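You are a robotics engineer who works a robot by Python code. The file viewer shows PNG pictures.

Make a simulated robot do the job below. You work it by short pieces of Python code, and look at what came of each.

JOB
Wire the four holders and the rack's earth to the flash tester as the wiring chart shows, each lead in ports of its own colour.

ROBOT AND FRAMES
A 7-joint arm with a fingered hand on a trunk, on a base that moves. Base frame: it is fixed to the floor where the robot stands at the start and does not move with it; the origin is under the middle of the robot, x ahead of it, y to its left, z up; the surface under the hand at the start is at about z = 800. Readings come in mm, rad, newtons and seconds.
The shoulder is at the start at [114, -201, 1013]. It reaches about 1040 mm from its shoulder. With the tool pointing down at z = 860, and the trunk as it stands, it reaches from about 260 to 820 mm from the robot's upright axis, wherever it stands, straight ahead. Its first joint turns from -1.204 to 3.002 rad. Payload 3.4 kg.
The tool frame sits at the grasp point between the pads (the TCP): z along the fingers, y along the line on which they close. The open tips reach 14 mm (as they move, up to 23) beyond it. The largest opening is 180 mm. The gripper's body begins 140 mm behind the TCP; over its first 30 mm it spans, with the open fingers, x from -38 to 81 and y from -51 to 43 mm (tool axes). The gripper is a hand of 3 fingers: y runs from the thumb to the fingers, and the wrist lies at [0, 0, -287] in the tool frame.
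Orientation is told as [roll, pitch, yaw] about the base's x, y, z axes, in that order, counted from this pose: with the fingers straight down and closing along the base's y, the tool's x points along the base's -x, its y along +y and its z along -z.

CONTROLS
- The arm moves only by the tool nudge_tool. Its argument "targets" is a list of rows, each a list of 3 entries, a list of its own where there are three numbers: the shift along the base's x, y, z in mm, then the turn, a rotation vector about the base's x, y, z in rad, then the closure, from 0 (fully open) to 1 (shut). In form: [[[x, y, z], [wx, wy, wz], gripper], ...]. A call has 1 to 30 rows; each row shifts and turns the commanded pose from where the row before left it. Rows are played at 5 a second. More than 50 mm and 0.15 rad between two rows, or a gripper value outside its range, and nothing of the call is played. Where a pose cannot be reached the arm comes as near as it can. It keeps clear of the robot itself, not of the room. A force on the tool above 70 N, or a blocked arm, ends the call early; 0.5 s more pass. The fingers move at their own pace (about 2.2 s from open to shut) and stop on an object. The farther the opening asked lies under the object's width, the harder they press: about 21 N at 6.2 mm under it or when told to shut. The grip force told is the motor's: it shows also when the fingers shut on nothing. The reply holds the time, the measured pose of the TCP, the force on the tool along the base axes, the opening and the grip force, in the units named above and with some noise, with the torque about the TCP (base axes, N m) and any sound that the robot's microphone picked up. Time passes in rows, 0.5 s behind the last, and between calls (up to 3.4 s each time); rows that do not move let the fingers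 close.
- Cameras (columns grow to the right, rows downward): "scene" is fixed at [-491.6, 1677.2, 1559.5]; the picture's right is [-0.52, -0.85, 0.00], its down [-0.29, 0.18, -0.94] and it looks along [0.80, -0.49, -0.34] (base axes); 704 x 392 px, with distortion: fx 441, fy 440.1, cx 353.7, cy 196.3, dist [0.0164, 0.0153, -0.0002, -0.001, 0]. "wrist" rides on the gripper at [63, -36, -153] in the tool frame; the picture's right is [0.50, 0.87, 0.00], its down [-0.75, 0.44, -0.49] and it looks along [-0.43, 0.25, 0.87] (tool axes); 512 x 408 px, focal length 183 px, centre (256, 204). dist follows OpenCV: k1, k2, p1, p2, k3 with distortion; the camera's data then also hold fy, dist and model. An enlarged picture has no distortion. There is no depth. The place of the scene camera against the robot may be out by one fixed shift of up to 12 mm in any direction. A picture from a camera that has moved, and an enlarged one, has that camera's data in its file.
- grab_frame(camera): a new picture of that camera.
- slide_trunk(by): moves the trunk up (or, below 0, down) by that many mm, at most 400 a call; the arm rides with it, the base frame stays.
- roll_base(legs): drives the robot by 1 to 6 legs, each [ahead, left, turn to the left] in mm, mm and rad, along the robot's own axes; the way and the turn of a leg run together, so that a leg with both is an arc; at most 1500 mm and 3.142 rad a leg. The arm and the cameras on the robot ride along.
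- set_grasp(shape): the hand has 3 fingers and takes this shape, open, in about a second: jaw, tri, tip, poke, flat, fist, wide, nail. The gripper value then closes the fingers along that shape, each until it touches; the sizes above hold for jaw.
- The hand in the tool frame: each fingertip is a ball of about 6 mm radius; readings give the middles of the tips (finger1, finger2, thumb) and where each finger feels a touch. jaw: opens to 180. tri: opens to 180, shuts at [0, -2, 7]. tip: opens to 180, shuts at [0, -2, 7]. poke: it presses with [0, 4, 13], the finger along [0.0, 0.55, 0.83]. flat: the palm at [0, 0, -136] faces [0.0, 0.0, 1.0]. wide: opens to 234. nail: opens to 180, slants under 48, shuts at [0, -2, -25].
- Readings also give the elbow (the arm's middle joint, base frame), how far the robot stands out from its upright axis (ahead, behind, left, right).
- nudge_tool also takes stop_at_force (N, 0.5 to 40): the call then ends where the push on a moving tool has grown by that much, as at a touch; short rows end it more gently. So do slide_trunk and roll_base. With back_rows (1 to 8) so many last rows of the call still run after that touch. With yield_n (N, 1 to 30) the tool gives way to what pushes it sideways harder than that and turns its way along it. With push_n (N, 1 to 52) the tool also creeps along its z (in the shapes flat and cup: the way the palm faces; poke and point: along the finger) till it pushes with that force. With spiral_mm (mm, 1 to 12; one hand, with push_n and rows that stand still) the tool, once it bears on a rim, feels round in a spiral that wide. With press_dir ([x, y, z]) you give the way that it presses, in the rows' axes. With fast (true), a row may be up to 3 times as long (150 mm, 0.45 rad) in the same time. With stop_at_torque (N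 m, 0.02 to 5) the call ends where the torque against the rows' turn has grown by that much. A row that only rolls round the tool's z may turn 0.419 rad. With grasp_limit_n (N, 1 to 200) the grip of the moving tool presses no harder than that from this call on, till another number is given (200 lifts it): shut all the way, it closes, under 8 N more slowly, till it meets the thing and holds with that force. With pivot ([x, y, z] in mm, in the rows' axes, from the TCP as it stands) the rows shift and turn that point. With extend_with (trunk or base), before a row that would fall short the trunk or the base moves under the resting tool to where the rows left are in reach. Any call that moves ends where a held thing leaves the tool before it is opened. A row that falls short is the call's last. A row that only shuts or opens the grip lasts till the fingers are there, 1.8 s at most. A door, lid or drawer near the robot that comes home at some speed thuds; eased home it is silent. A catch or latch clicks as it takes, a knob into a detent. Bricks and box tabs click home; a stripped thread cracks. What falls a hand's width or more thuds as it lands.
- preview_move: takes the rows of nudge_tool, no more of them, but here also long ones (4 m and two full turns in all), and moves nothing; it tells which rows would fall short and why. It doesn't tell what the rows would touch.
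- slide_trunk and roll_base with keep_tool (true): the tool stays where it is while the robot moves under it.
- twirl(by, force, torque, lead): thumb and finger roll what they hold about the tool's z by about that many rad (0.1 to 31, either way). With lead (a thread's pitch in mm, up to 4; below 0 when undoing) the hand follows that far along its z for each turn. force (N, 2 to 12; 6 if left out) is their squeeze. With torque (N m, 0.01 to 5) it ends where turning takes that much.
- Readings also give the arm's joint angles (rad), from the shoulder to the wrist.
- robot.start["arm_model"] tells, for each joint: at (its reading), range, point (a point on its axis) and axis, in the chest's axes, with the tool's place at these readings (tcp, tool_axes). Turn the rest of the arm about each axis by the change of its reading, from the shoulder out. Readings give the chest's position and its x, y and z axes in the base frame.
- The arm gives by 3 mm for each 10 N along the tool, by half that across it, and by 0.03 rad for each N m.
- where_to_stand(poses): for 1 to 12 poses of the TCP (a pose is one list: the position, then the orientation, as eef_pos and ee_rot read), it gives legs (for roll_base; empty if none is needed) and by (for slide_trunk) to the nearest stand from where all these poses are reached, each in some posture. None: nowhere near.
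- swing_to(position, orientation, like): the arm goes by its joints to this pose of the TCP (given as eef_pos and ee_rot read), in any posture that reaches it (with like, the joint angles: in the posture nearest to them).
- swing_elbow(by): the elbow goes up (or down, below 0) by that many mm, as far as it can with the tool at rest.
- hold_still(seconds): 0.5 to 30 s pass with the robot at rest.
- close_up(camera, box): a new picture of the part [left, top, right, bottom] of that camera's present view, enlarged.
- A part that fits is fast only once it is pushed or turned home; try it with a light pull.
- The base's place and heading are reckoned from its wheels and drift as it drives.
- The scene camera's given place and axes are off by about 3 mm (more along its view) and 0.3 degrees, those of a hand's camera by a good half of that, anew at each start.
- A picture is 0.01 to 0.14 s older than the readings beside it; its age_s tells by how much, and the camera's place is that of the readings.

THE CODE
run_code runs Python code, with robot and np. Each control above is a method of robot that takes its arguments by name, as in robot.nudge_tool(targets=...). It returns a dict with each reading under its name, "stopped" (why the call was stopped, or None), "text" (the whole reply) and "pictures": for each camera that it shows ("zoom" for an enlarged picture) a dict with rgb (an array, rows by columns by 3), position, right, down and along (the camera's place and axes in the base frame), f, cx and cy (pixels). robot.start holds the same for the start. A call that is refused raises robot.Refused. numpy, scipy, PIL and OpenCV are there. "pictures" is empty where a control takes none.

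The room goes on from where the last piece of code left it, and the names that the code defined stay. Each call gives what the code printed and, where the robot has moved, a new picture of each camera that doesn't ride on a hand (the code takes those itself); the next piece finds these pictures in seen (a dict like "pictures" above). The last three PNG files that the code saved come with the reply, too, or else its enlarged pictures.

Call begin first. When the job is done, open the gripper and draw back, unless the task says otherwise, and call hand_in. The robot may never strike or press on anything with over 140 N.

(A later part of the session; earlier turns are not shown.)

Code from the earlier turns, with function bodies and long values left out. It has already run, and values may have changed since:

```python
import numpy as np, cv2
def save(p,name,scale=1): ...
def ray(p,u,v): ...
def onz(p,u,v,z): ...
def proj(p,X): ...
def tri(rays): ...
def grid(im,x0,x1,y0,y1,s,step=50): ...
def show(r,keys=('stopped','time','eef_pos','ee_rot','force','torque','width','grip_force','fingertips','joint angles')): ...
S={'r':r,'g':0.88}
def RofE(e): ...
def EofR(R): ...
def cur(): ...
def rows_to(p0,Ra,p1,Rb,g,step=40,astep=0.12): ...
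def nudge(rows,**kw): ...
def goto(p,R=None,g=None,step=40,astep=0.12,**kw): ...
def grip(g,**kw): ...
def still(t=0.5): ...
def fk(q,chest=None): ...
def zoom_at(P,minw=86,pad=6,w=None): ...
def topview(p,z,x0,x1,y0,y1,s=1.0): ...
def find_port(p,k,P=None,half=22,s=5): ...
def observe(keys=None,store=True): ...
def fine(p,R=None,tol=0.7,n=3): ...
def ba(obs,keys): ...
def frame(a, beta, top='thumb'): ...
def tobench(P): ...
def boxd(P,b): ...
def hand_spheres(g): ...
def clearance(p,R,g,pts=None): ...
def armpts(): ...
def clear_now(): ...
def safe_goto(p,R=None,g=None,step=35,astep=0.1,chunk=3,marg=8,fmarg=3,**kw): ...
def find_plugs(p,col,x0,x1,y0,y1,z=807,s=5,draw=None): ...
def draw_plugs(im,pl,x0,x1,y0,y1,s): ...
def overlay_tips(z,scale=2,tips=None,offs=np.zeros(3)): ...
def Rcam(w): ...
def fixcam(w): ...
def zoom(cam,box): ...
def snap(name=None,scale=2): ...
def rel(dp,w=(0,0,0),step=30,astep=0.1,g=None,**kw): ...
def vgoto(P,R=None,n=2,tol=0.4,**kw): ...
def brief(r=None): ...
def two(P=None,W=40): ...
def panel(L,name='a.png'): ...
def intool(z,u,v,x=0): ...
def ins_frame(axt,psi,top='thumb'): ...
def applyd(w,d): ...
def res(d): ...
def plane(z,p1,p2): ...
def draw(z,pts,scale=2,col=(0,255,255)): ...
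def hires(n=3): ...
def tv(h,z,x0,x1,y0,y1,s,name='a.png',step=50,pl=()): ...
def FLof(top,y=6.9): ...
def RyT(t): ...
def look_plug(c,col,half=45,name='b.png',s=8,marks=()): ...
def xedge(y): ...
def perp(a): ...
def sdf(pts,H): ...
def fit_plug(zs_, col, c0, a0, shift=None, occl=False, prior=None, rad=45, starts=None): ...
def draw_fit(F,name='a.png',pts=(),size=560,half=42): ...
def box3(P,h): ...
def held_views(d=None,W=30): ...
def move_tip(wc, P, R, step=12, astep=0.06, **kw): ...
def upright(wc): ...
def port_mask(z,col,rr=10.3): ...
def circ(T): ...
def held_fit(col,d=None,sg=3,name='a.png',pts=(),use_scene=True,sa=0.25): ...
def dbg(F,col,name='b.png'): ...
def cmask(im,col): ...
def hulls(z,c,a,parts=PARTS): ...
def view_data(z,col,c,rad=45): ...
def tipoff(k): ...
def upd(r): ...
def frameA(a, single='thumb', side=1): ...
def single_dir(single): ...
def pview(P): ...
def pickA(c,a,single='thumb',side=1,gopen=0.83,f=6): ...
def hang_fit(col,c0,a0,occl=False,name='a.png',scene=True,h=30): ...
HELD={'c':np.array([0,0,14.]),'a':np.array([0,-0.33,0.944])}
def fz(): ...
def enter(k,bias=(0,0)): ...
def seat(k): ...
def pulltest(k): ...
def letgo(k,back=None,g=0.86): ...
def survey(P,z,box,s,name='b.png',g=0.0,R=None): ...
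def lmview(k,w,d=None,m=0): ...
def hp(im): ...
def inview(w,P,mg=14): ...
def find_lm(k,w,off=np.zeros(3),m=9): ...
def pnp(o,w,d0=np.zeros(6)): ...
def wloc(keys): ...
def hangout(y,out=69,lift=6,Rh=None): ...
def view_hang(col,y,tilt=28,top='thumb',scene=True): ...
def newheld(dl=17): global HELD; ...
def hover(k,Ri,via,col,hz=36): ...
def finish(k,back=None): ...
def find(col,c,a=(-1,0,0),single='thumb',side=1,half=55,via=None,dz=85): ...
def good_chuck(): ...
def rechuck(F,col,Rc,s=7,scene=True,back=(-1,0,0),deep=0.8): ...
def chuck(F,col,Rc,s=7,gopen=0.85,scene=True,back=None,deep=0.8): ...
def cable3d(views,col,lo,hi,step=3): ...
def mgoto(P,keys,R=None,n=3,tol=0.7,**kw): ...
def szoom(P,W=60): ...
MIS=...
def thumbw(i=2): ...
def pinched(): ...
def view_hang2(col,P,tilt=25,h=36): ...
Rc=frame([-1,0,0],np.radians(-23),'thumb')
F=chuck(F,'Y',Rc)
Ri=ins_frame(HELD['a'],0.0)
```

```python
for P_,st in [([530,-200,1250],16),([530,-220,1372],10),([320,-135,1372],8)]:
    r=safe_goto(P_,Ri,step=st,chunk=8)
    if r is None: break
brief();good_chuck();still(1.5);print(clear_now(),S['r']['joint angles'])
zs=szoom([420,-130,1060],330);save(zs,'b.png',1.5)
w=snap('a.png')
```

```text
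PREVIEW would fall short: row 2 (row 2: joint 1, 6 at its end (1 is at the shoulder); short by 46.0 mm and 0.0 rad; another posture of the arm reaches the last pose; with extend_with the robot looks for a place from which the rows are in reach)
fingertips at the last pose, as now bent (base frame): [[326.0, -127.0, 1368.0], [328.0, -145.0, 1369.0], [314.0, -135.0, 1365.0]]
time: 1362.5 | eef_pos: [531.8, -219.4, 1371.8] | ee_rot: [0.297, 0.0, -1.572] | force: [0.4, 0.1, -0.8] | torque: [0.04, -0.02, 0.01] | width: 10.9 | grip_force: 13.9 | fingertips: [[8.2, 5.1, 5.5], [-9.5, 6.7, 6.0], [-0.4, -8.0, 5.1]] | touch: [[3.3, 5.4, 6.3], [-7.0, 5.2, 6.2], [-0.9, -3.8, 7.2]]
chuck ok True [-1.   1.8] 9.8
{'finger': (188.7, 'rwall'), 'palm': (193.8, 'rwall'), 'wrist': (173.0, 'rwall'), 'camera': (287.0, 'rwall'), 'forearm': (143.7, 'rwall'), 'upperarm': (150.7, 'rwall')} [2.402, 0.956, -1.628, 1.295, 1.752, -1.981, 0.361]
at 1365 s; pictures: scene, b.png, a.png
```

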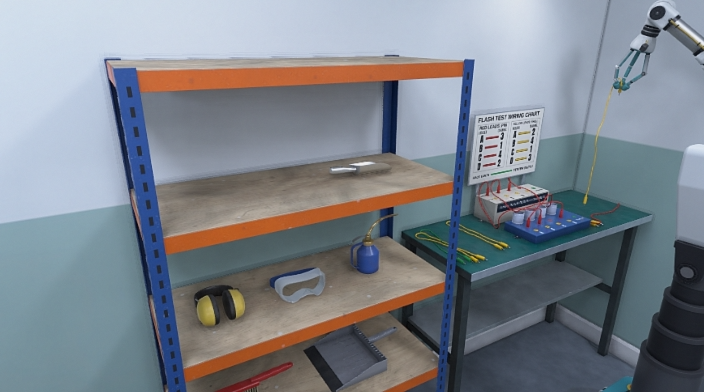

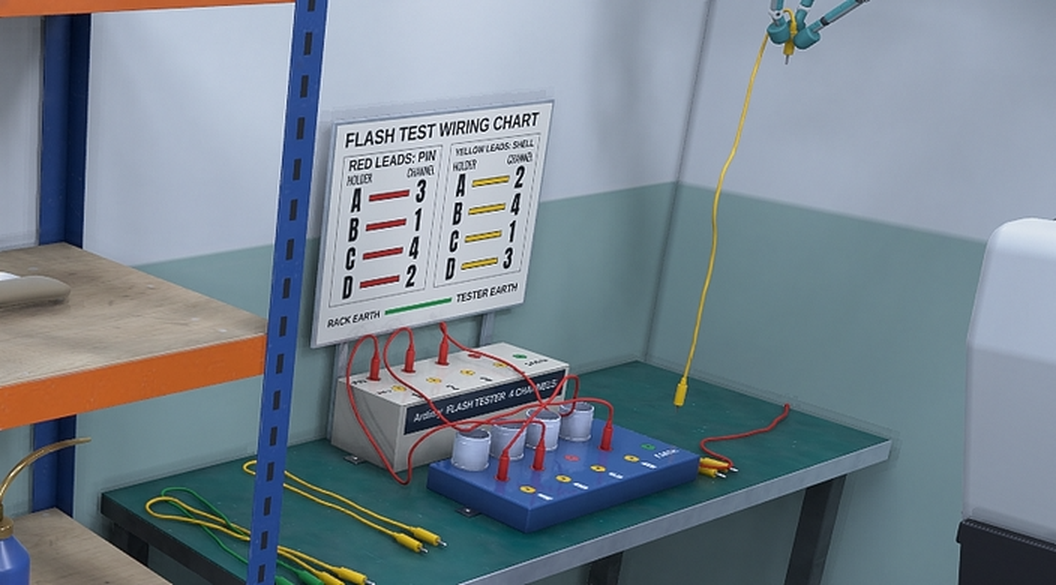

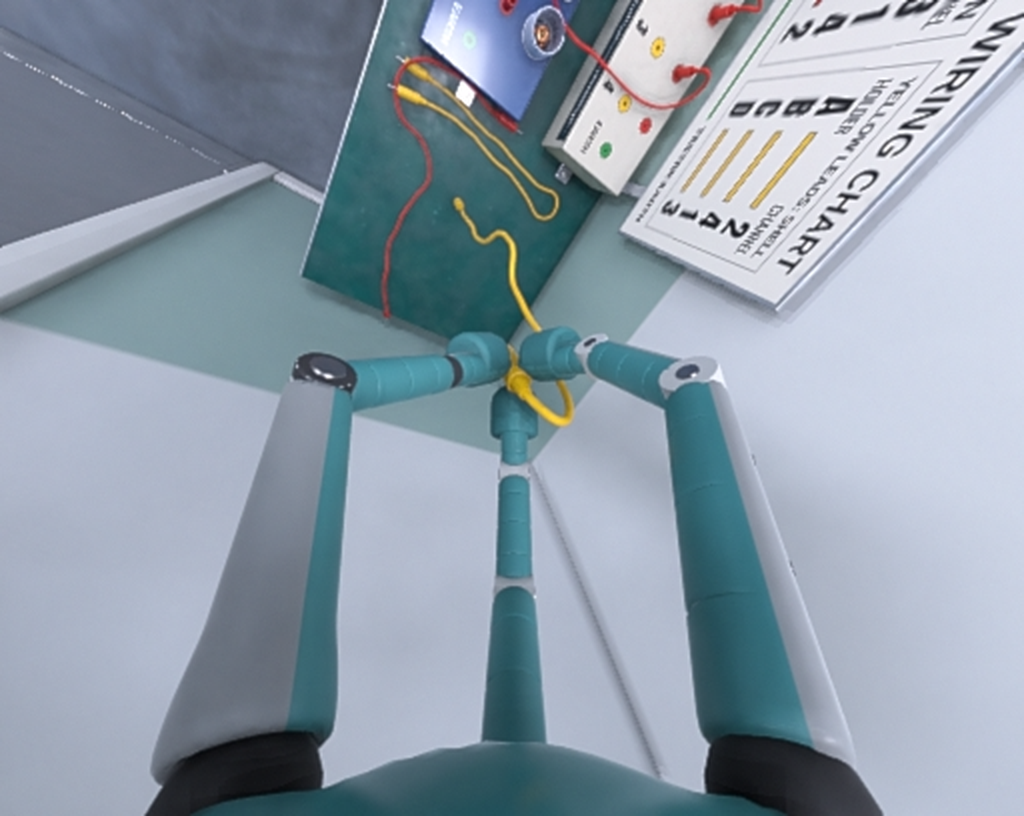

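```python
Pd=tri([ray(zs,681/1.5,392/1.5),ray(w,459/2,205/2)])[0];off=Pd-cur()[0];print(Pd,off)
r=upd(robot.slide_trunk(by=120,keep_tool=True));brief();print(r['trunk travel left (down, up)'] if 'trunk travel left (down, up)' in r else '',S['r']['joint angles'])
yh=-140
tgt=np.array([xedge(yh)-32,yh,Pd[2]])-off;print(tgt)
r=safe_goto(tgt,Ri,step=8,chunk=15);still(1.5);print(clear_now(),S['r']['joint angles'])
zs=szoom([420,-130,1060],330);save(zs,'b.png',1.5)
w=snap('a.png')
```

```text
[ 578.62255586 -202.33250224  863.42551779] [  46.82255586   17.16749776 -508.27448221]
time: 1368.9 | eef_pos: [532.0, -219.4, 1371.7] | ee_rot: [0.297, 0.0, -1.572] | force: [0.1, 0.1, -0.7] | torque: [0.0, 0.03, 0.0] | width: 10.6 | grip_force: 14.6 | fingertips: [[8.2, 5.1, 5.5], [-9.9, 6.3, 6.4], [-0.4, -8.0, 5.1]] | touch: [[3.9, 5.1, 5.9], [-7.2, 4.9, 6.5], [-1.0, -4.2, 7.3]]
[-464.0, 78.0] [2.25, 1.138, -1.702, 1.59, 1.728, -1.782, 0.452]
[ 321.97744414 -157.16749776 1371.7       ]
{'finger': (246.2, 'rwall'), 'palm': (251.3, 'rwall'), 'wrist': (230.4, 'rwall'), 'camera': (344.4, 'rwall'), 'forearm': (56.1, 'rwall'), 'upperarm': (63.1, 'rwall')} [2.559, 1.487, -1.637, 2.227, 2.019, -2.014, 0.836]
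at 1379 s; pictures: scene, b.png, a.png
```

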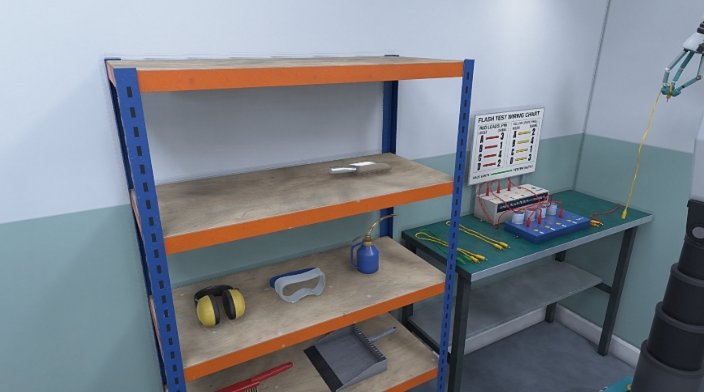

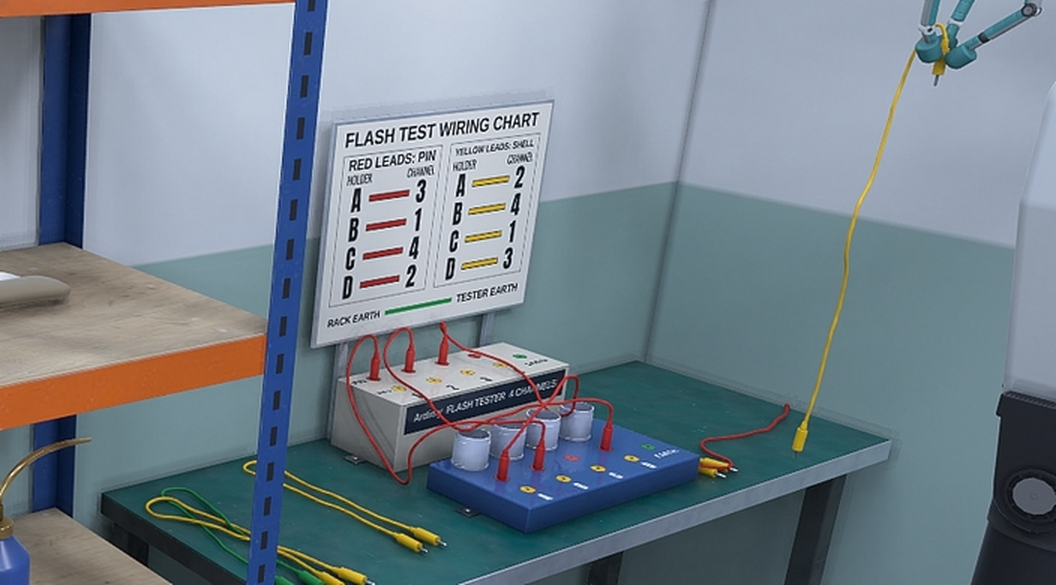

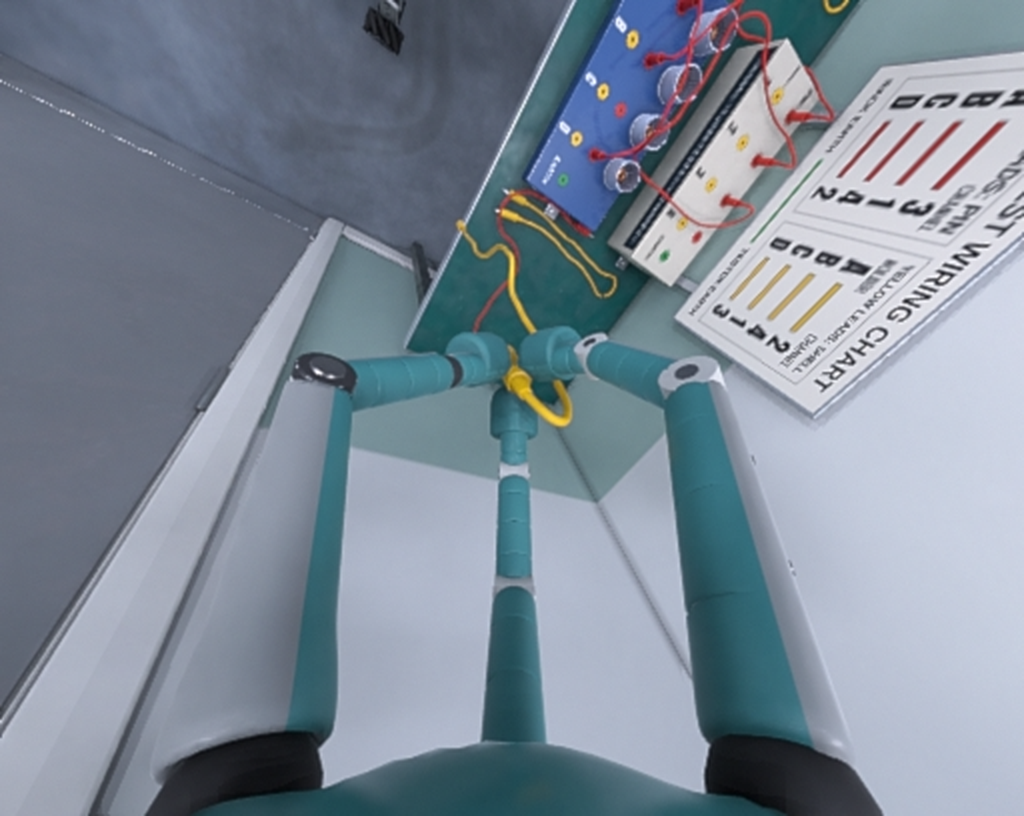

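```python
r=upd(robot.slide_trunk(by=-120));brief()
for P_ in [[335,-150,1232],[380,-30,1222],[480,20,1200],[600,60,1135]]:
    r=safe_goto(P_,Ri,step=12,chunk=10)
    if r is None: break
brief();print(clear_now(),S['r']['joint angles']);still(1.0)
save(szoom([560,0,940],280),'b.png',1.5)
snap('a.png')
```

```text
NOTE: out of reach, approached as far as the arm can: row 1
time: 1383.2 | eef_pos: [321.7, -156.0, 1268.8] | ee_rot: [0.299, -0.001, -1.57] | force: [0.6, 0.2, -0.5] | torque: [0.02, 0.01, -0.02] | width: 10.0 | grip_force: 13.9 | fingertips: [[8.2, 5.1, 5.5], [-9.9, 6.0, 5.7], [-0.1, -7.5, 6.2]] | touch: [[3.3, 5.5, 6.4], [-7.3, 5.0, 6.8], [-0.5, -4.0, 7.2]] | out of reach, approached as far as the arm can: row 1
time: 1399.7 | eef_pos: [601.0, 61.0, 1134.2] | ee_rot: [0.297, 0.0, -1.57] | force: [-0.2, -0.6, -0.5] | torque: [0.03, 0.03, 0.03] | width: 10.4 | grip_force: 13.8 | fingertips: [[8.2, 5.1, 5.5], [-9.8, 6.7, 6.2], [-0.1, -7.1, 6.4]] | touch: [[4.5, 5.1, 7.1], [-7.2, 4.7, 6.3], [-1.2, -3.5, 7.0]]
{'finger': (179.6, 'chart'), 'palm': (199.4, 'chart'), 'wrist': (238.0, 'backwall'), 'camera': (261.3, 'chart'), 'forearm': (200.5, 'rwall'), 'upperarm': (207.5, 'rwall')} [2.185, 0.764, -1.946, 1.861, 1.719, -1.351, 1.037]
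at 1401 s; pictures: scene, b.png, a.png
```

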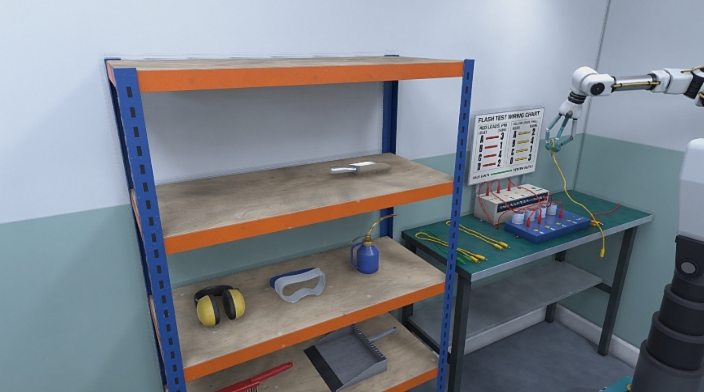

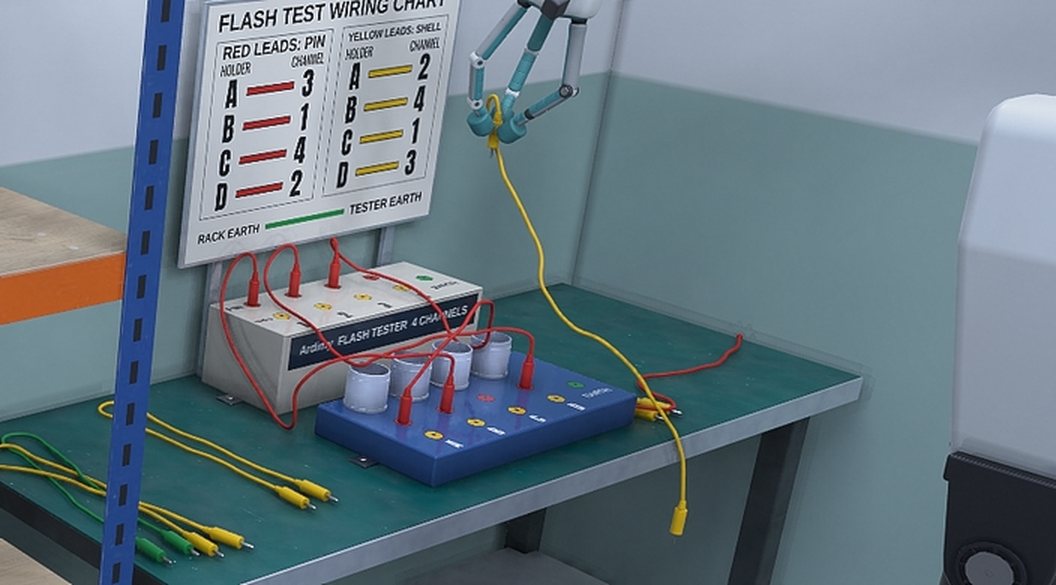

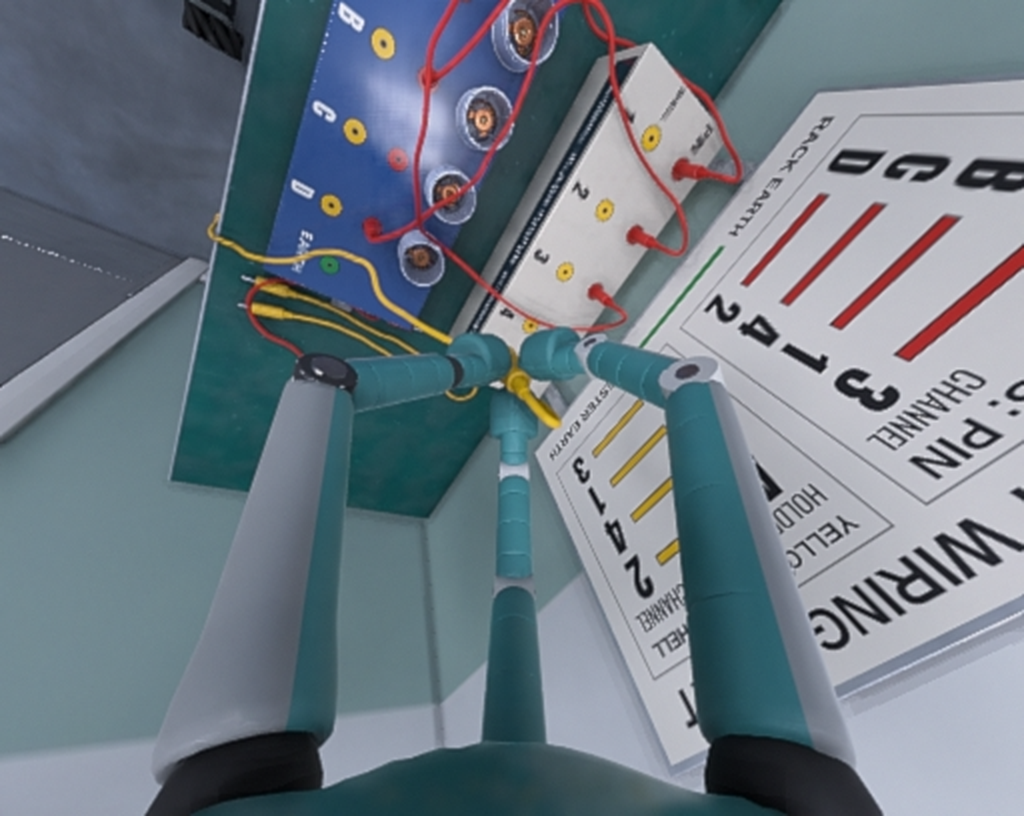

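```python
k='tY3'
F=hover(k,Ri,[[680,85,1080]],'Y')
```

```text
time: 1406.8 | eef_pos: [717.5, 92.7, 982.1] | ee_rot: [0.295, 0.0, -1.571] | force: [-0.5, 0.1, -0.5] | mean force: [0.3, 0.07, -0.35] | torque: [-0.03, 0.01, 0.04] | width: 10.7 | grip_force: 13.9 | fingertips: [[8.0, 3.6, 5.4], [-10.3, 7.0, 5.9], [-0.6, -6.8, 5.9]] | touch: [[5.1, 3.8, 5.5], [-6.8, 5.5, 6.2], [-1.5, -3.6, 5.9]]
{'finger': (63.9, 'chart'), 'palm': (81.3, 'chart'), 'wrist': (96.8, 'chart'), 'camera': (144.8, 'chart'), 'forearm': (108.6, 'chart'), 'upperarm': (291.4, 'rwall')}
[ 0.022 -2.334  1.347 -0.     0.    -0.   ] (7, 0.16)
held c [-1.3   0.5  12.85] a [-0.052 -0.264  0.963] tip [-2.82 -7.15 40.78] circ [-1.6  2.8] world a [ 0.027 -0.051 -0.998] sh [ 0.31 -0.72 -0.1 ] [(152, 580), (161, 450)]
tip-port [ 0.9 -4.  38. ]
at 1407 s; pictures: scene, a.png, b.png
```

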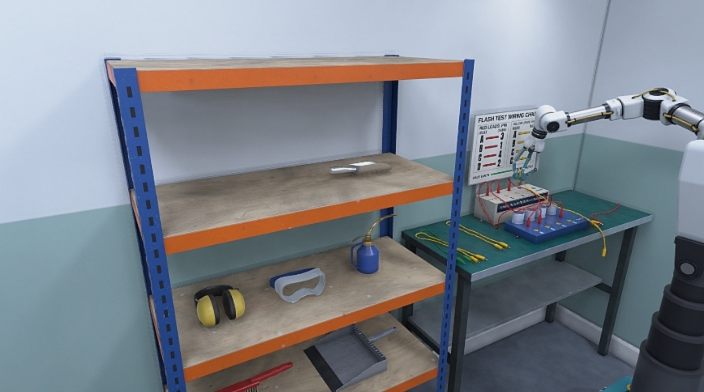

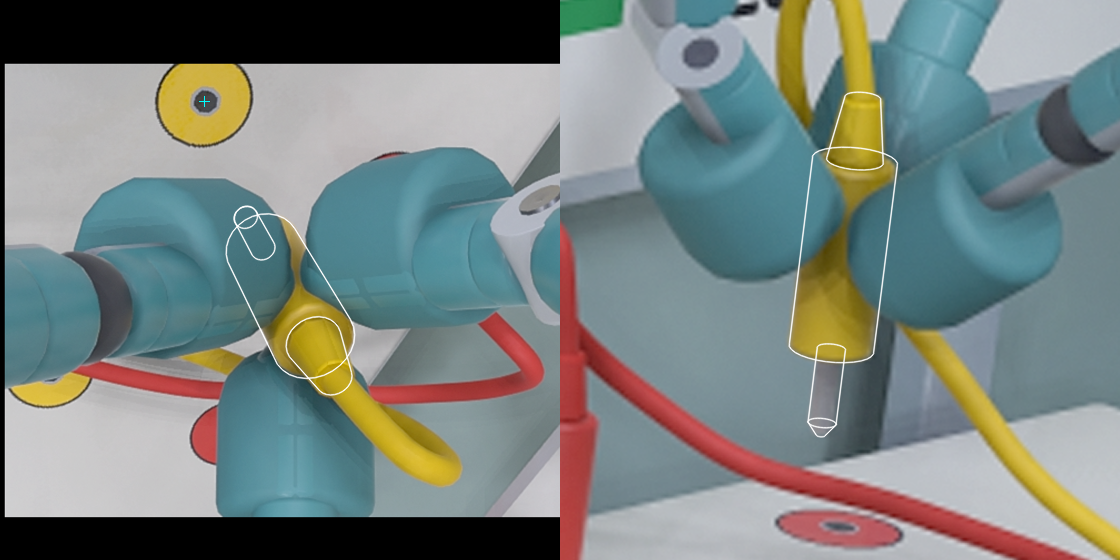

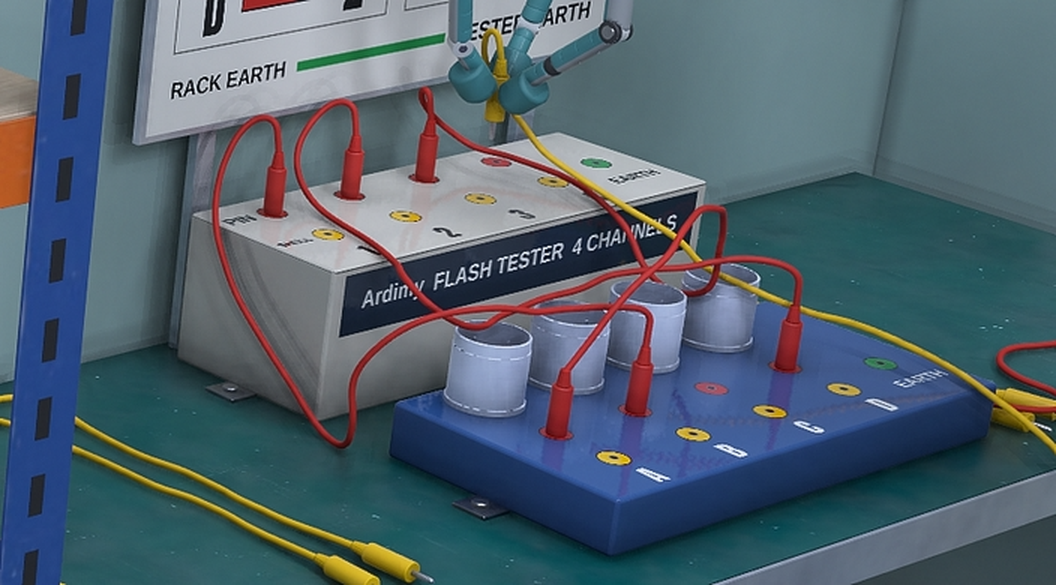

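```python
ok=finish('tY3');print(clear_now())
```

```text
hover [0.06 0.16 2.52] (7, 0.15) tilt 3.3
STOP: stopped in row 10: the force on the tool changed by as much as was ask
enter [ 0.58 -0.34 -5.81] (7, 0.18) f 1.4
STOP: stopped in row 3: the held thing left the tool; the commanded pose is 
seat [(np.float64(-9.7), -0.4), (np.float64(-12.4), -0.1), (np.float64(-14.3), 0.0), (np.float64(-16.7), -0.2), (np.float64(-18.7), 0.2), (np.float64(-20.6), -0.1), (np.float64(-22.7), -0.2), (np.float64(-24.6), 0.2), (np.float64(-26.6), -0.1), (np.float64(-28.5), -0.2), (np.float64(-30.2), 0.3), (np.float64(-30.4), 2.4), (np.float64(-30.7), 6.2), (np.float64(-30.9), 9.2)] [  0.4  -0.5 -30.9]
time: 1434.7 | eef_pos: [717.5, 93.2, 912.8] | ee_rot: [0.271, 0.054, -1.573] | force: [-1.0, 0.7, 9.5] | mean force: [-2.1, 0.44, 9.17] | torque: [0.05, -0.02, -0.02] | width: 1.2 | grip_force: 21.4 | fingertips: [[3.0, 4.0, 7.2], [-5.4, 3.8, 6.5], [-0.2, -1.9, 5.0]]
pull [5.3, 3.4, 1.9, 0.4, -0.4, 0.2, -0.0, -0.3, -0.1, -0.0, 0.4, 0.2, -0.2, 0.4, -0.1, -0.4] [  0.1  -1.  -15.6]
holds False
{'finger': (15.0, 'tester'), 'palm': (76.5, 'chart'), 'wrist': (88.4, 'chart'), 'camera': (140.1, 'chart'), 'forearm': (99.9, 'chart'), 'upperarm': (290.7, 'rwall')}
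at 1452 s; pictures: scene, a.png
```

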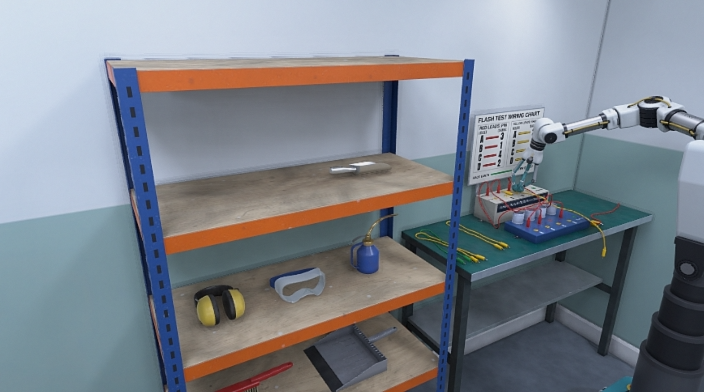

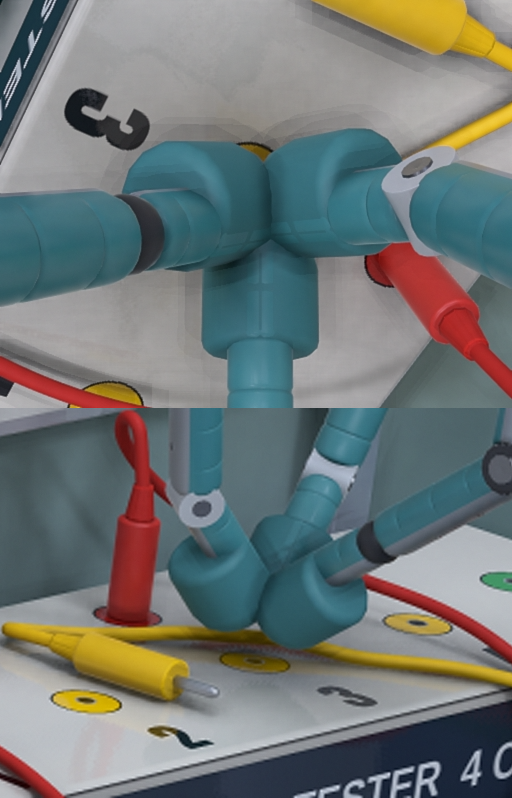

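```python
MIS.append('yellow plug squeezed out over tY3, fell ~25 mm on tester top; empty fingertips pressed tester top 9 N')
def good_chuck(lim=1.7):
    r=S['r'];cc=circ(r['fingertips']);rad=np.linalg.norm(np.array(r['fingertips'])[0,:2]-cc)
    ok=abs(cc[0])<1.8 and -2.6<cc[1]<lim and 8.3<rad<12 and r['width']>5;print('chuck ok',ok,cc.round(1),round(rad,1));return ok
def lost(r): return bool(r['stopped'] and 'left' in r['stopped']) or r['width']<4
def seat(k):
    log=[];raised=False
    for i in range(16):
        r=rel([0,0,-3 if i<2 else -2],step=1,stop_at_force=9)
        if lost(r): print('LOST');return False
        f=fz();e,wc,d,q=tipoff(k);log.append((round(float(e[2]),1),round(f,1)))
        if lost(S['r']): print('LOST');return False
        if not raised and f>5.5:
            raised=True;cy=circ(S['r']['fingertips'])[1]
            r=upd(robot.nudge_tool(targets=[[[0,0,0],[0,0,0],1.0]]*3,grasp_limit_n=200 if cy<1.8 else 17));log.append(('grip',round(float(cy),1)))
            if lost(r): print('LOST');return False
        if (e[2]<-15.0 and f>13.5) or f>21 or e[2]<-21: break
    print('seat',log,e.round(1));brief()
    return e[2]<-14.5
r=rel([-5,0,30],step=8,stop_at_force=3);r=rel([-30,0,60],step=12,stop_at_force=3)
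h=survey([640,70,1060],905,(600,830,-60,280),2.8,'a.png',g=0.0,R=frame([-1,0,0],np.radians(-10),'thumb'))
save(szoom([600,30,850],160),'b.png',1.5)
```

```text
at 1459 s; pictures: scene, a.png, b.png
```

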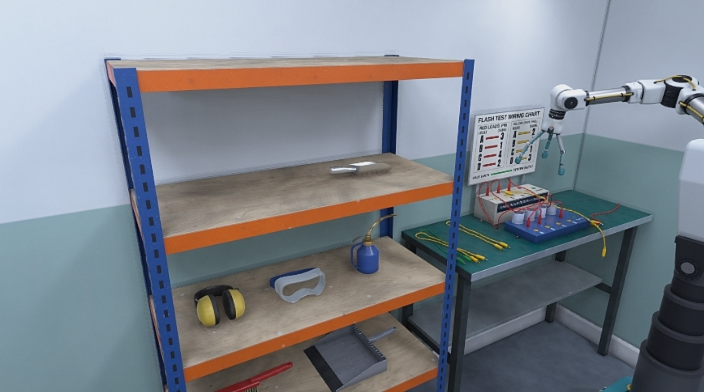

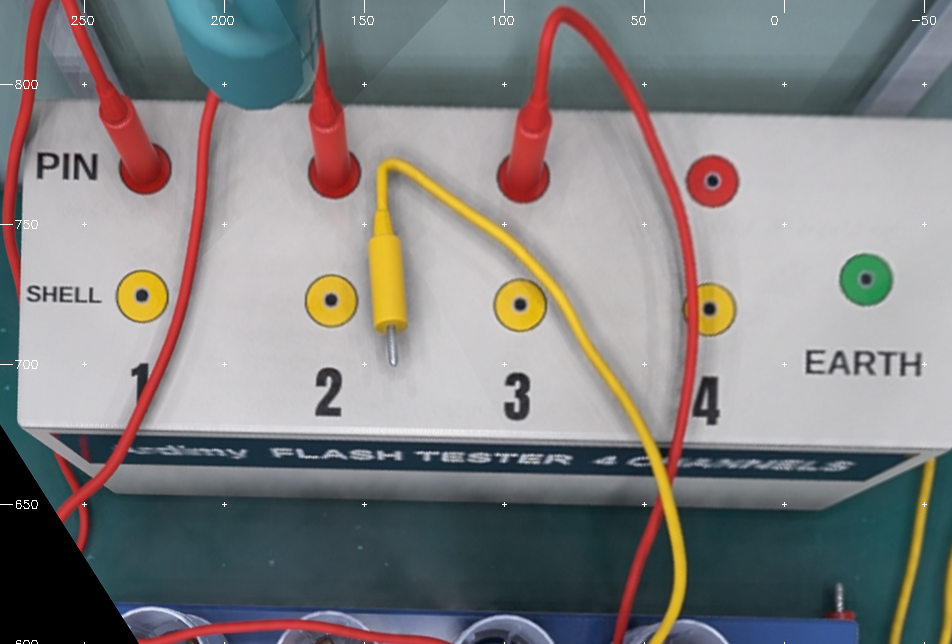

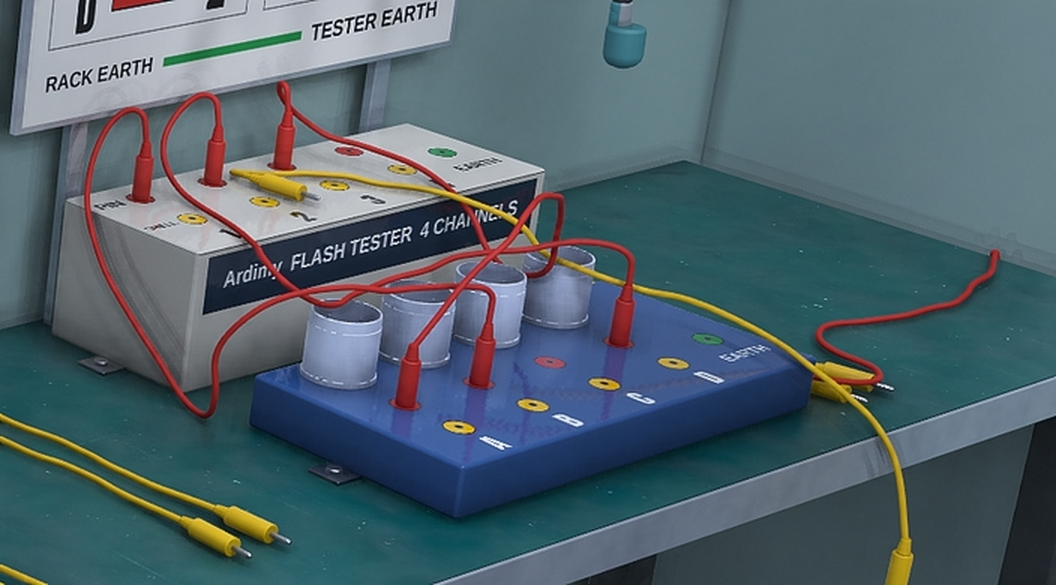

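```python
Rv=frame([-1,0,0],np.radians(-17),'thumb')
for P_ in [[520,-20,1030],[420,-80,930],[345,-70,850]]:
    r=safe_goto(P_,Rv,g=0.6)
    if r is None: break
if r is not None:
    F=view_hang2('Y',[378,-52,715])
```

```text
{'finger': (45.9, 'table'), 'palm': (142.5, 'table'), 'wrist': (238.7, 'table'), 'camera': (184.0, 'table'), 'forearm': (249.2, 'table'), 'upperarm': (334.5, 'rwall')} [-0.361, 0.29, 0.037, 2.48, 0.22, -1.635, 0.201]
hang [381.7 -62.3 711.1] [-0.001  0.013 -1.   ] [ 2.9 -4.1 -0.1] [(183, 246), (323, 413)]
at 1474 s; pictures: scene, a.png
```

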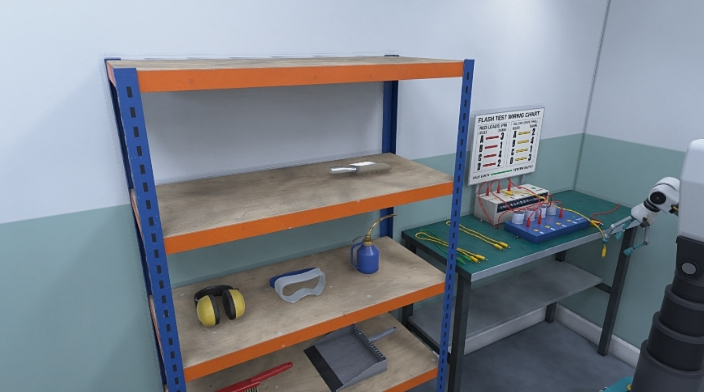

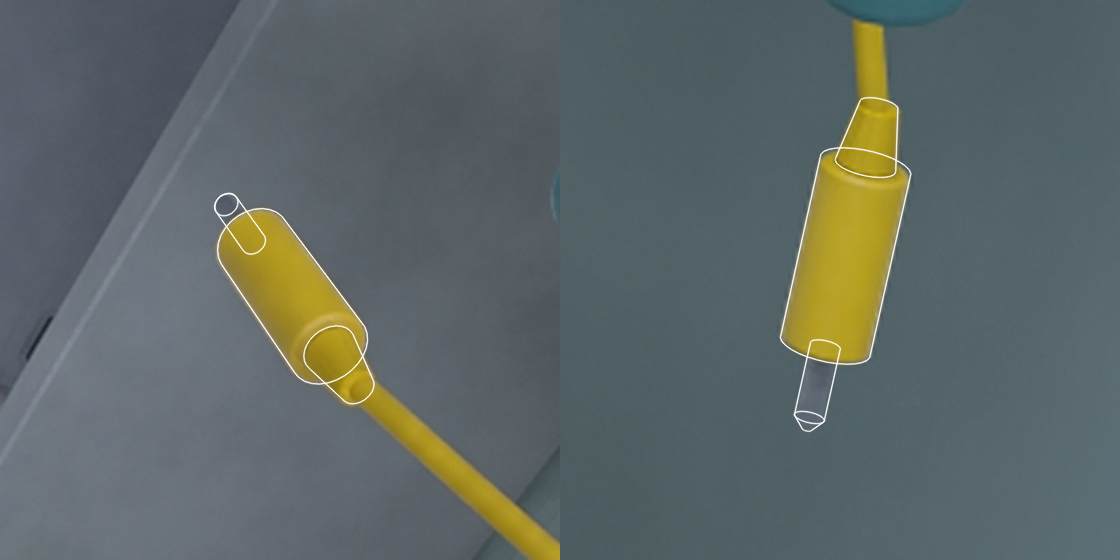

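```python
Rc=frame([-1,0,0],np.radians(-32),'thumb')
F=chuck(F,'Y',Rc,deep=1.6);print(clear_now(),S['r']['joint angles'])
```

```text
plan {'finger': (9.5, 'table'), 'palm': (77.7, 'table'), 'wrist': (171.7, 'table'), 'camera': (124.4, 'table')}
hang [382.5 -62.1 711.4] [-0.019  0.018 -1.   ] [ 3.6 -3.6 -0.1] [(234, 344), (109, 172)]
hang [382.4 -63.1 711.7] [-0.     0.015 -1.   ] [ 3.  -2.9 -0.2] [(217, 335), (308, 408)]
at [-0.4 -0.2  0.1]
time: 1487.8 | eef_pos: [379.3, -64.5, 723.5] | ee_rot: [0.558, -0.004, -1.566] | force: [-0.1, 0.2, 0.9] | mean force: [0.01, 0.13, 0.14] | torque: [0.01, 0.01, 0.01] | width: 11.4 | grip_force: 14.2 | fingertips: [[9.1, 4.7, 7.2], [-8.3, 4.7, 7.5], [-1.0, -10.0, 6.2]] | touch: [[6.1, 2.9, 6.1], [-4.6, 3.4, 5.9], [0.4, -6.6, 7.0]]
chuck ok True [ 0.4 -0.1] 10.0
{'finger': (12.6, 'table'), 'palm': (76.2, 'table'), 'wrist': (170.3, 'table'), 'camera': (123.1, 'table'), 'forearm': (180.8, 'table'), 'upperarm': (350.3, 'rwall')} [-0.367, 0.248, 0.038, 2.264, 0.178, -1.3, 0.124]
at 1488 s; pictures: scene, c.png
```

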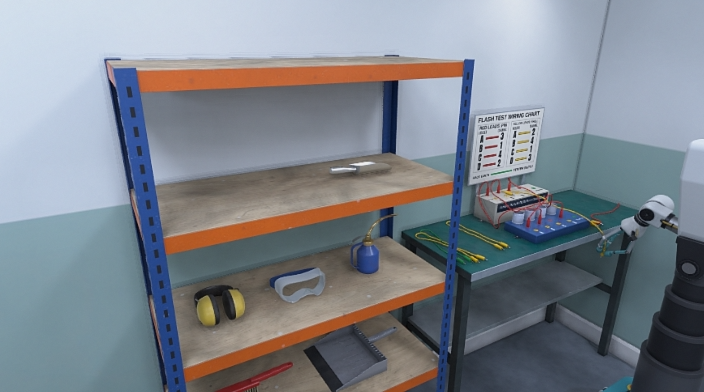

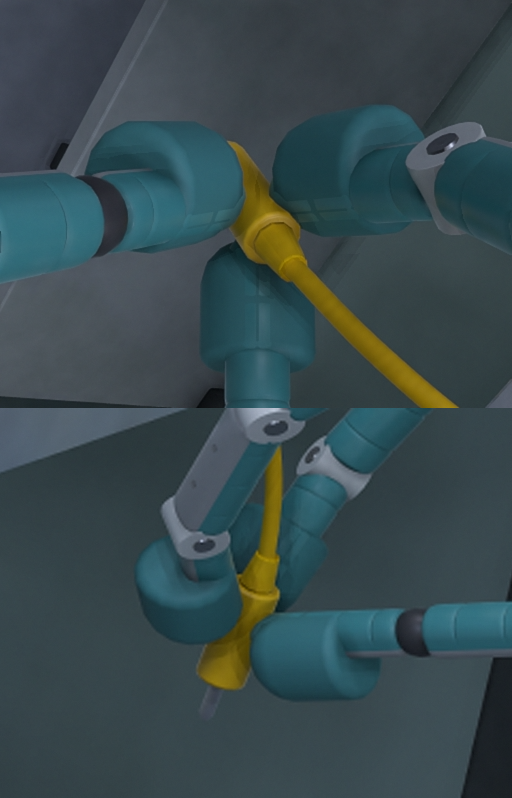

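```python
newheld();Ri=ins_frame(HELD['a'],0.0)
r=rel([-10,0,45],step=8,stop_at_force=3)
for P_ in [[372,-70,865],[420,-80,1000],[490,-10,1220]]:
    r=safe_goto(P_,Ri,step=16)
    if r is None: break
if r is not None:
    r=upd(robot.slide_trunk(by=100,keep_tool=True))
    r=safe_goto([600,80,1330],Ri,step=16)
brief();good_chuck();still(0.5);print(clear_now(),S['r']['joint angles'])
save(szoom([600,40,1050],280),'b.png',1.5)
snap('a.png')
```

```text
time: 1508.0 | eef_pos: [600.8, 79.4, 1331.2] | ee_rot: [0.299, 0.001, -1.574] | force: [0.4, -0.1, 0.7] | torque: [-0.01, 0.02, -0.02] | width: 10.8 | grip_force: 13.9 | fingertips: [[8.1, 5.5, 5.5], [-6.9, 4.8, 6.6], [0.1, -9.9, 6.1]] | touch: [[5.4, 2.4, 6.1], [-5.2, 2.7, 5.8], [-0.1, -6.8, 6.8]]
chuck ok True [ 0.9 -0.5] 9.4
{'finger': (201.3, 'chart'), 'palm': (223.5, 'backwall'), 'wrist': (239.6, 'backwall'), 'camera': (286.8, 'backwall'), 'forearm': (226.6, 'rwall'), 'upperarm': (233.6, 'rwall')} [1.887, 0.684, -1.36, 1.696, 1.604, -1.787, 1.016]
at 1509 s; pictures: scene, b.png, a.png
```

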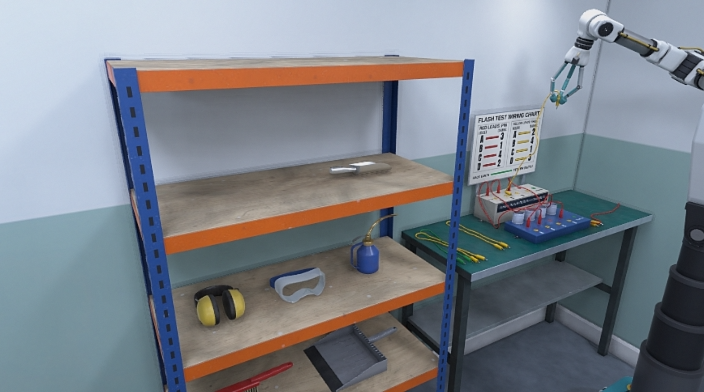

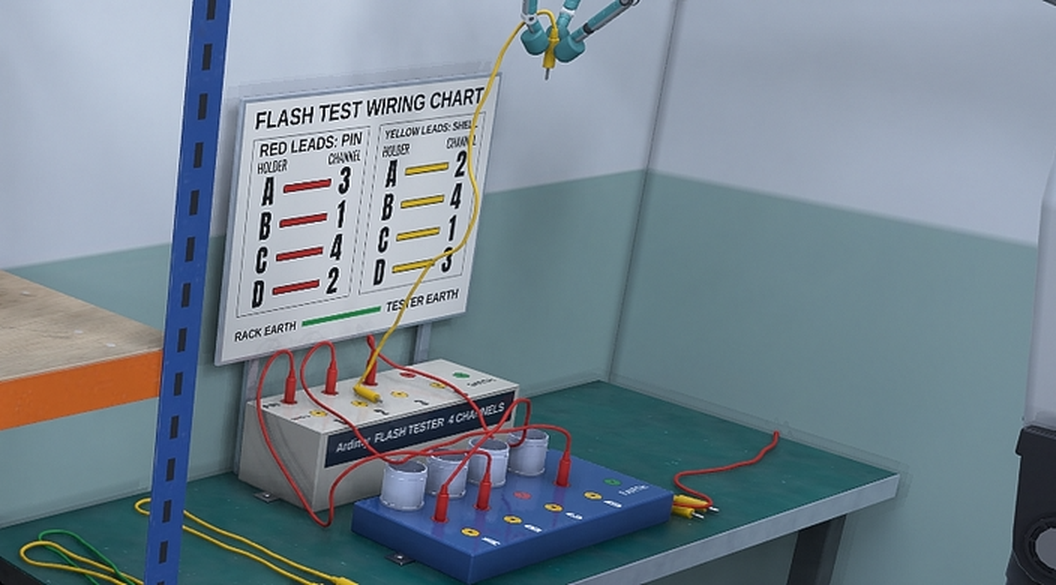

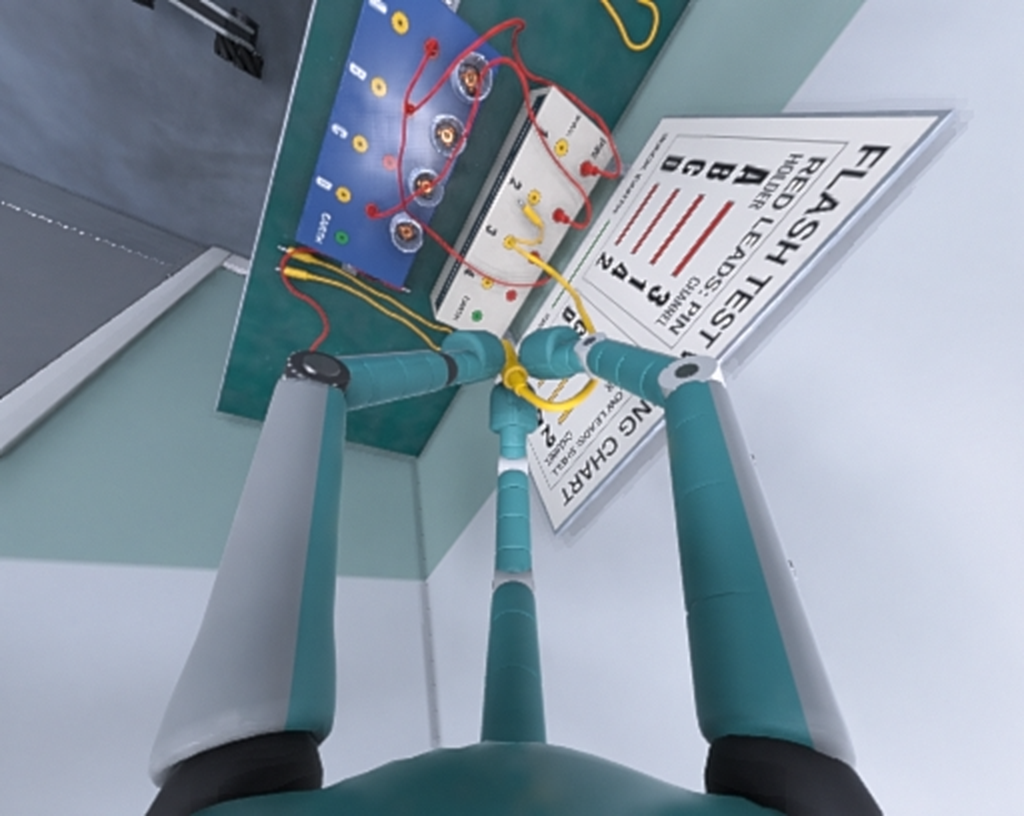

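```python
for P_,st in [([670,120,1375],12),([672,120,1500],10),([560,-150,1490],9),([470,-190,1385],9),([325,-200,1372],8)]:
    r=safe_goto(P_,Ri,step=st,chunk=8)
    if r is None: break
brief();good_chuck();still(1.5);print(clear_now(),S['r']['joint angles'])
zs=szoom([420,-130,1060],330);save(zs,'b.png',1.5)
w=snap('a.png')
```

```text
PREVIEW would fall short: row 1 (row 1: joint 1, 6 at its end (1 is at the shoulder); short by 10.0 mm and 0.0 rad; another posture of the arm reaches the last pose; with extend_with the robot looks for a place from which the rows are in reach)
fingertips at the last pose, as now bent (base frame): [[331.0, -191.0, 1366.0], [332.0, -208.0, 1367.0], [318.0, -200.0, 1364.0]]
time: 1527.3 | eef_pos: [470.6, -189.0, 1385.7] | ee_rot: [0.293, 0.004, -1.574] | force: [0.6, -0.5, -0.8] | torque: [-0.03, -0.01, -0.01] | width: 11.3 | grip_force: 14.1 | fingertips: [[8.7, 2.8, 7.1], [-8.7, 4.1, 6.3], [0.4, -8.9, 5.7]] | touch: [[6.0, 2.8, 5.9], [-4.3, 2.5, 6.8], [0.3, -5.6, 6.8]]
chuck ok True [-0.2  0.3] 9.3
{'finger': (217.8, 'rwall'), 'palm': (222.7, 'rwall'), 'wrist': (201.5, 'rwall'), 'camera': (316.0, 'rwall'), 'forearm': (88.2, 'rwall'), 'upperarm': (95.2, 'rwall')} [2.344, 1.225, -1.682, 1.794, 1.806, -1.861, 0.593]
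at 1529 s; pictures: scene, b.png, a.png
```

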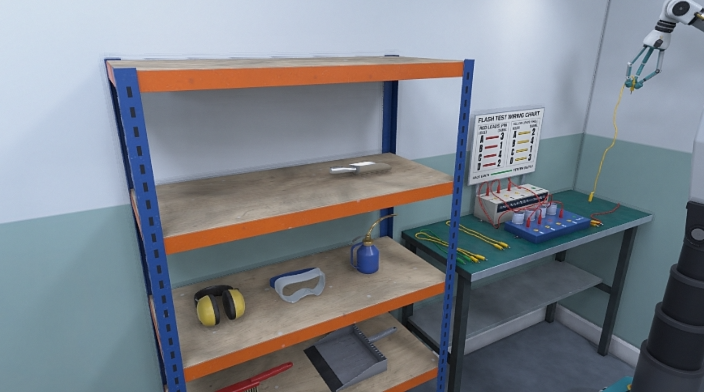

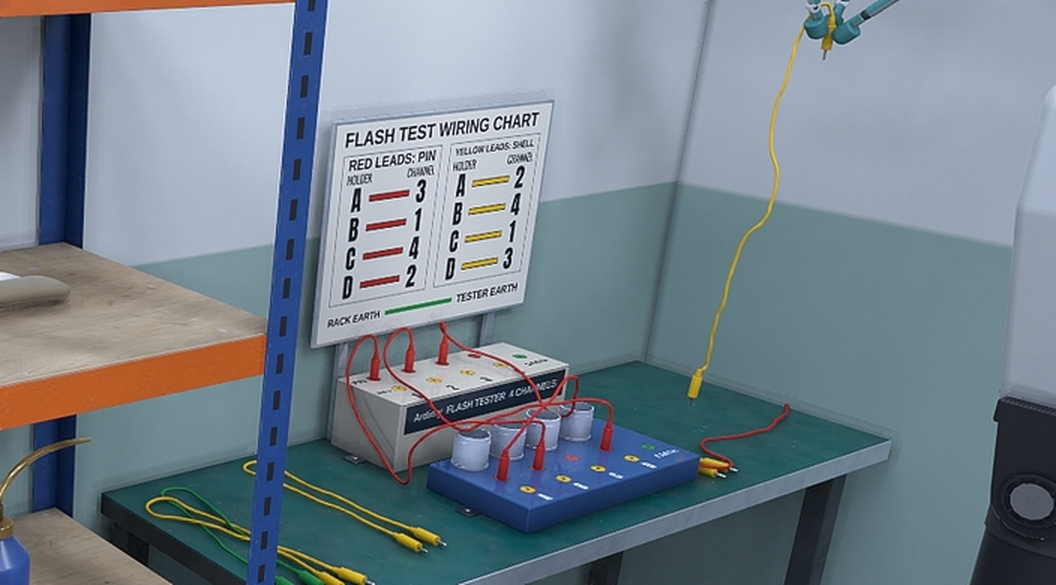

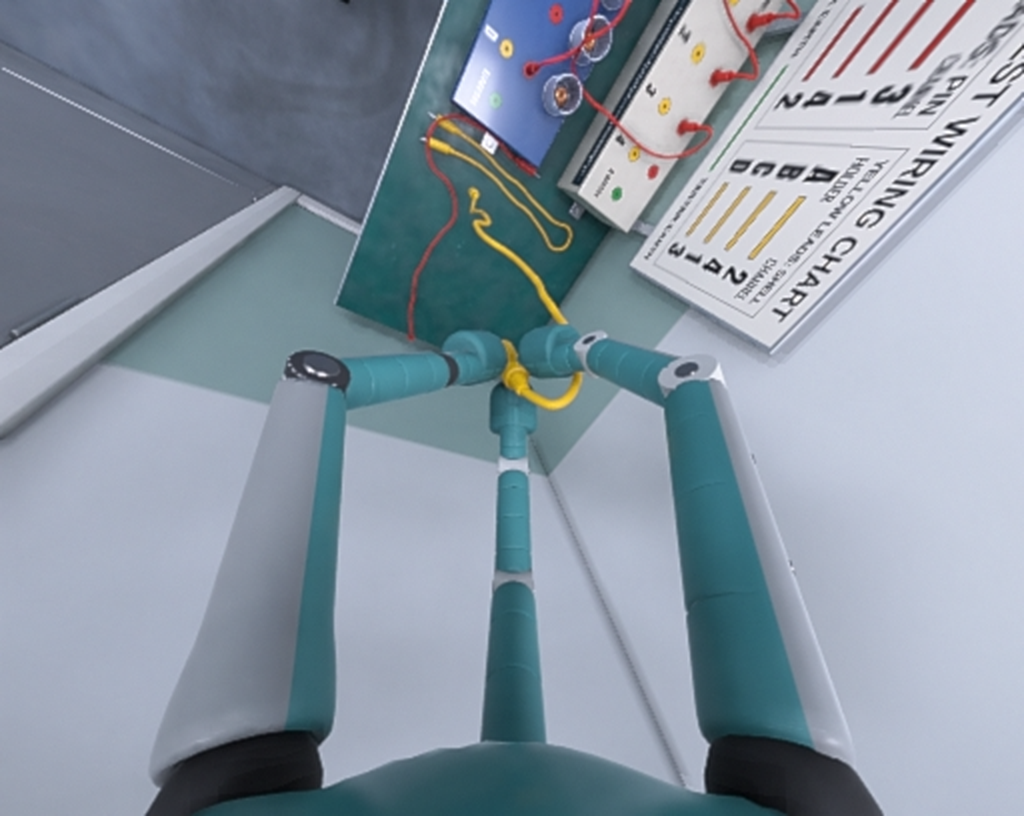

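```python
Pd=tri([ray(zs,695/1.5,386/1.5),ray(w,474/2,193/2)])[0];off=Pd-cur()[0];print(Pd,off)
yh=-130
tgt=np.array([xedge(yh)-30,yh,852])-off;print(tgt)
r=safe_goto(tgt,Ri,step=8,chunk=15)
if r is None:
    upd(robot.slide_trunk(by=40,keep_tool=True));r=safe_goto(tgt,Ri,step=8,chunk=15)
still(1.5);print(clear_now(),S['r']['joint angles'])
zs=szoom([420,-130,1060],330);save(zs,'b.png',1.5)
w=snap('a.png')
```

```text
[ 524.94134668 -141.70271788  900.00908529] [  54.04134668   46.89728212 -485.79091471]
[ 317.00265332 -176.89728212 1337.79091471]
{'finger': (226.4, 'rwall'), 'palm': (231.4, 'rwall'), 'wrist': (210.5, 'rwall'), 'camera': (324.5, 'rwall'), 'forearm': (51.6, 'rwall'), 'upperarm': (58.6, 'rwall')} [2.4, 1.576, -1.525, 2.272, 1.958, -2.002, 0.777]
at 1542 s; pictures: scene, b.png, a.png
```

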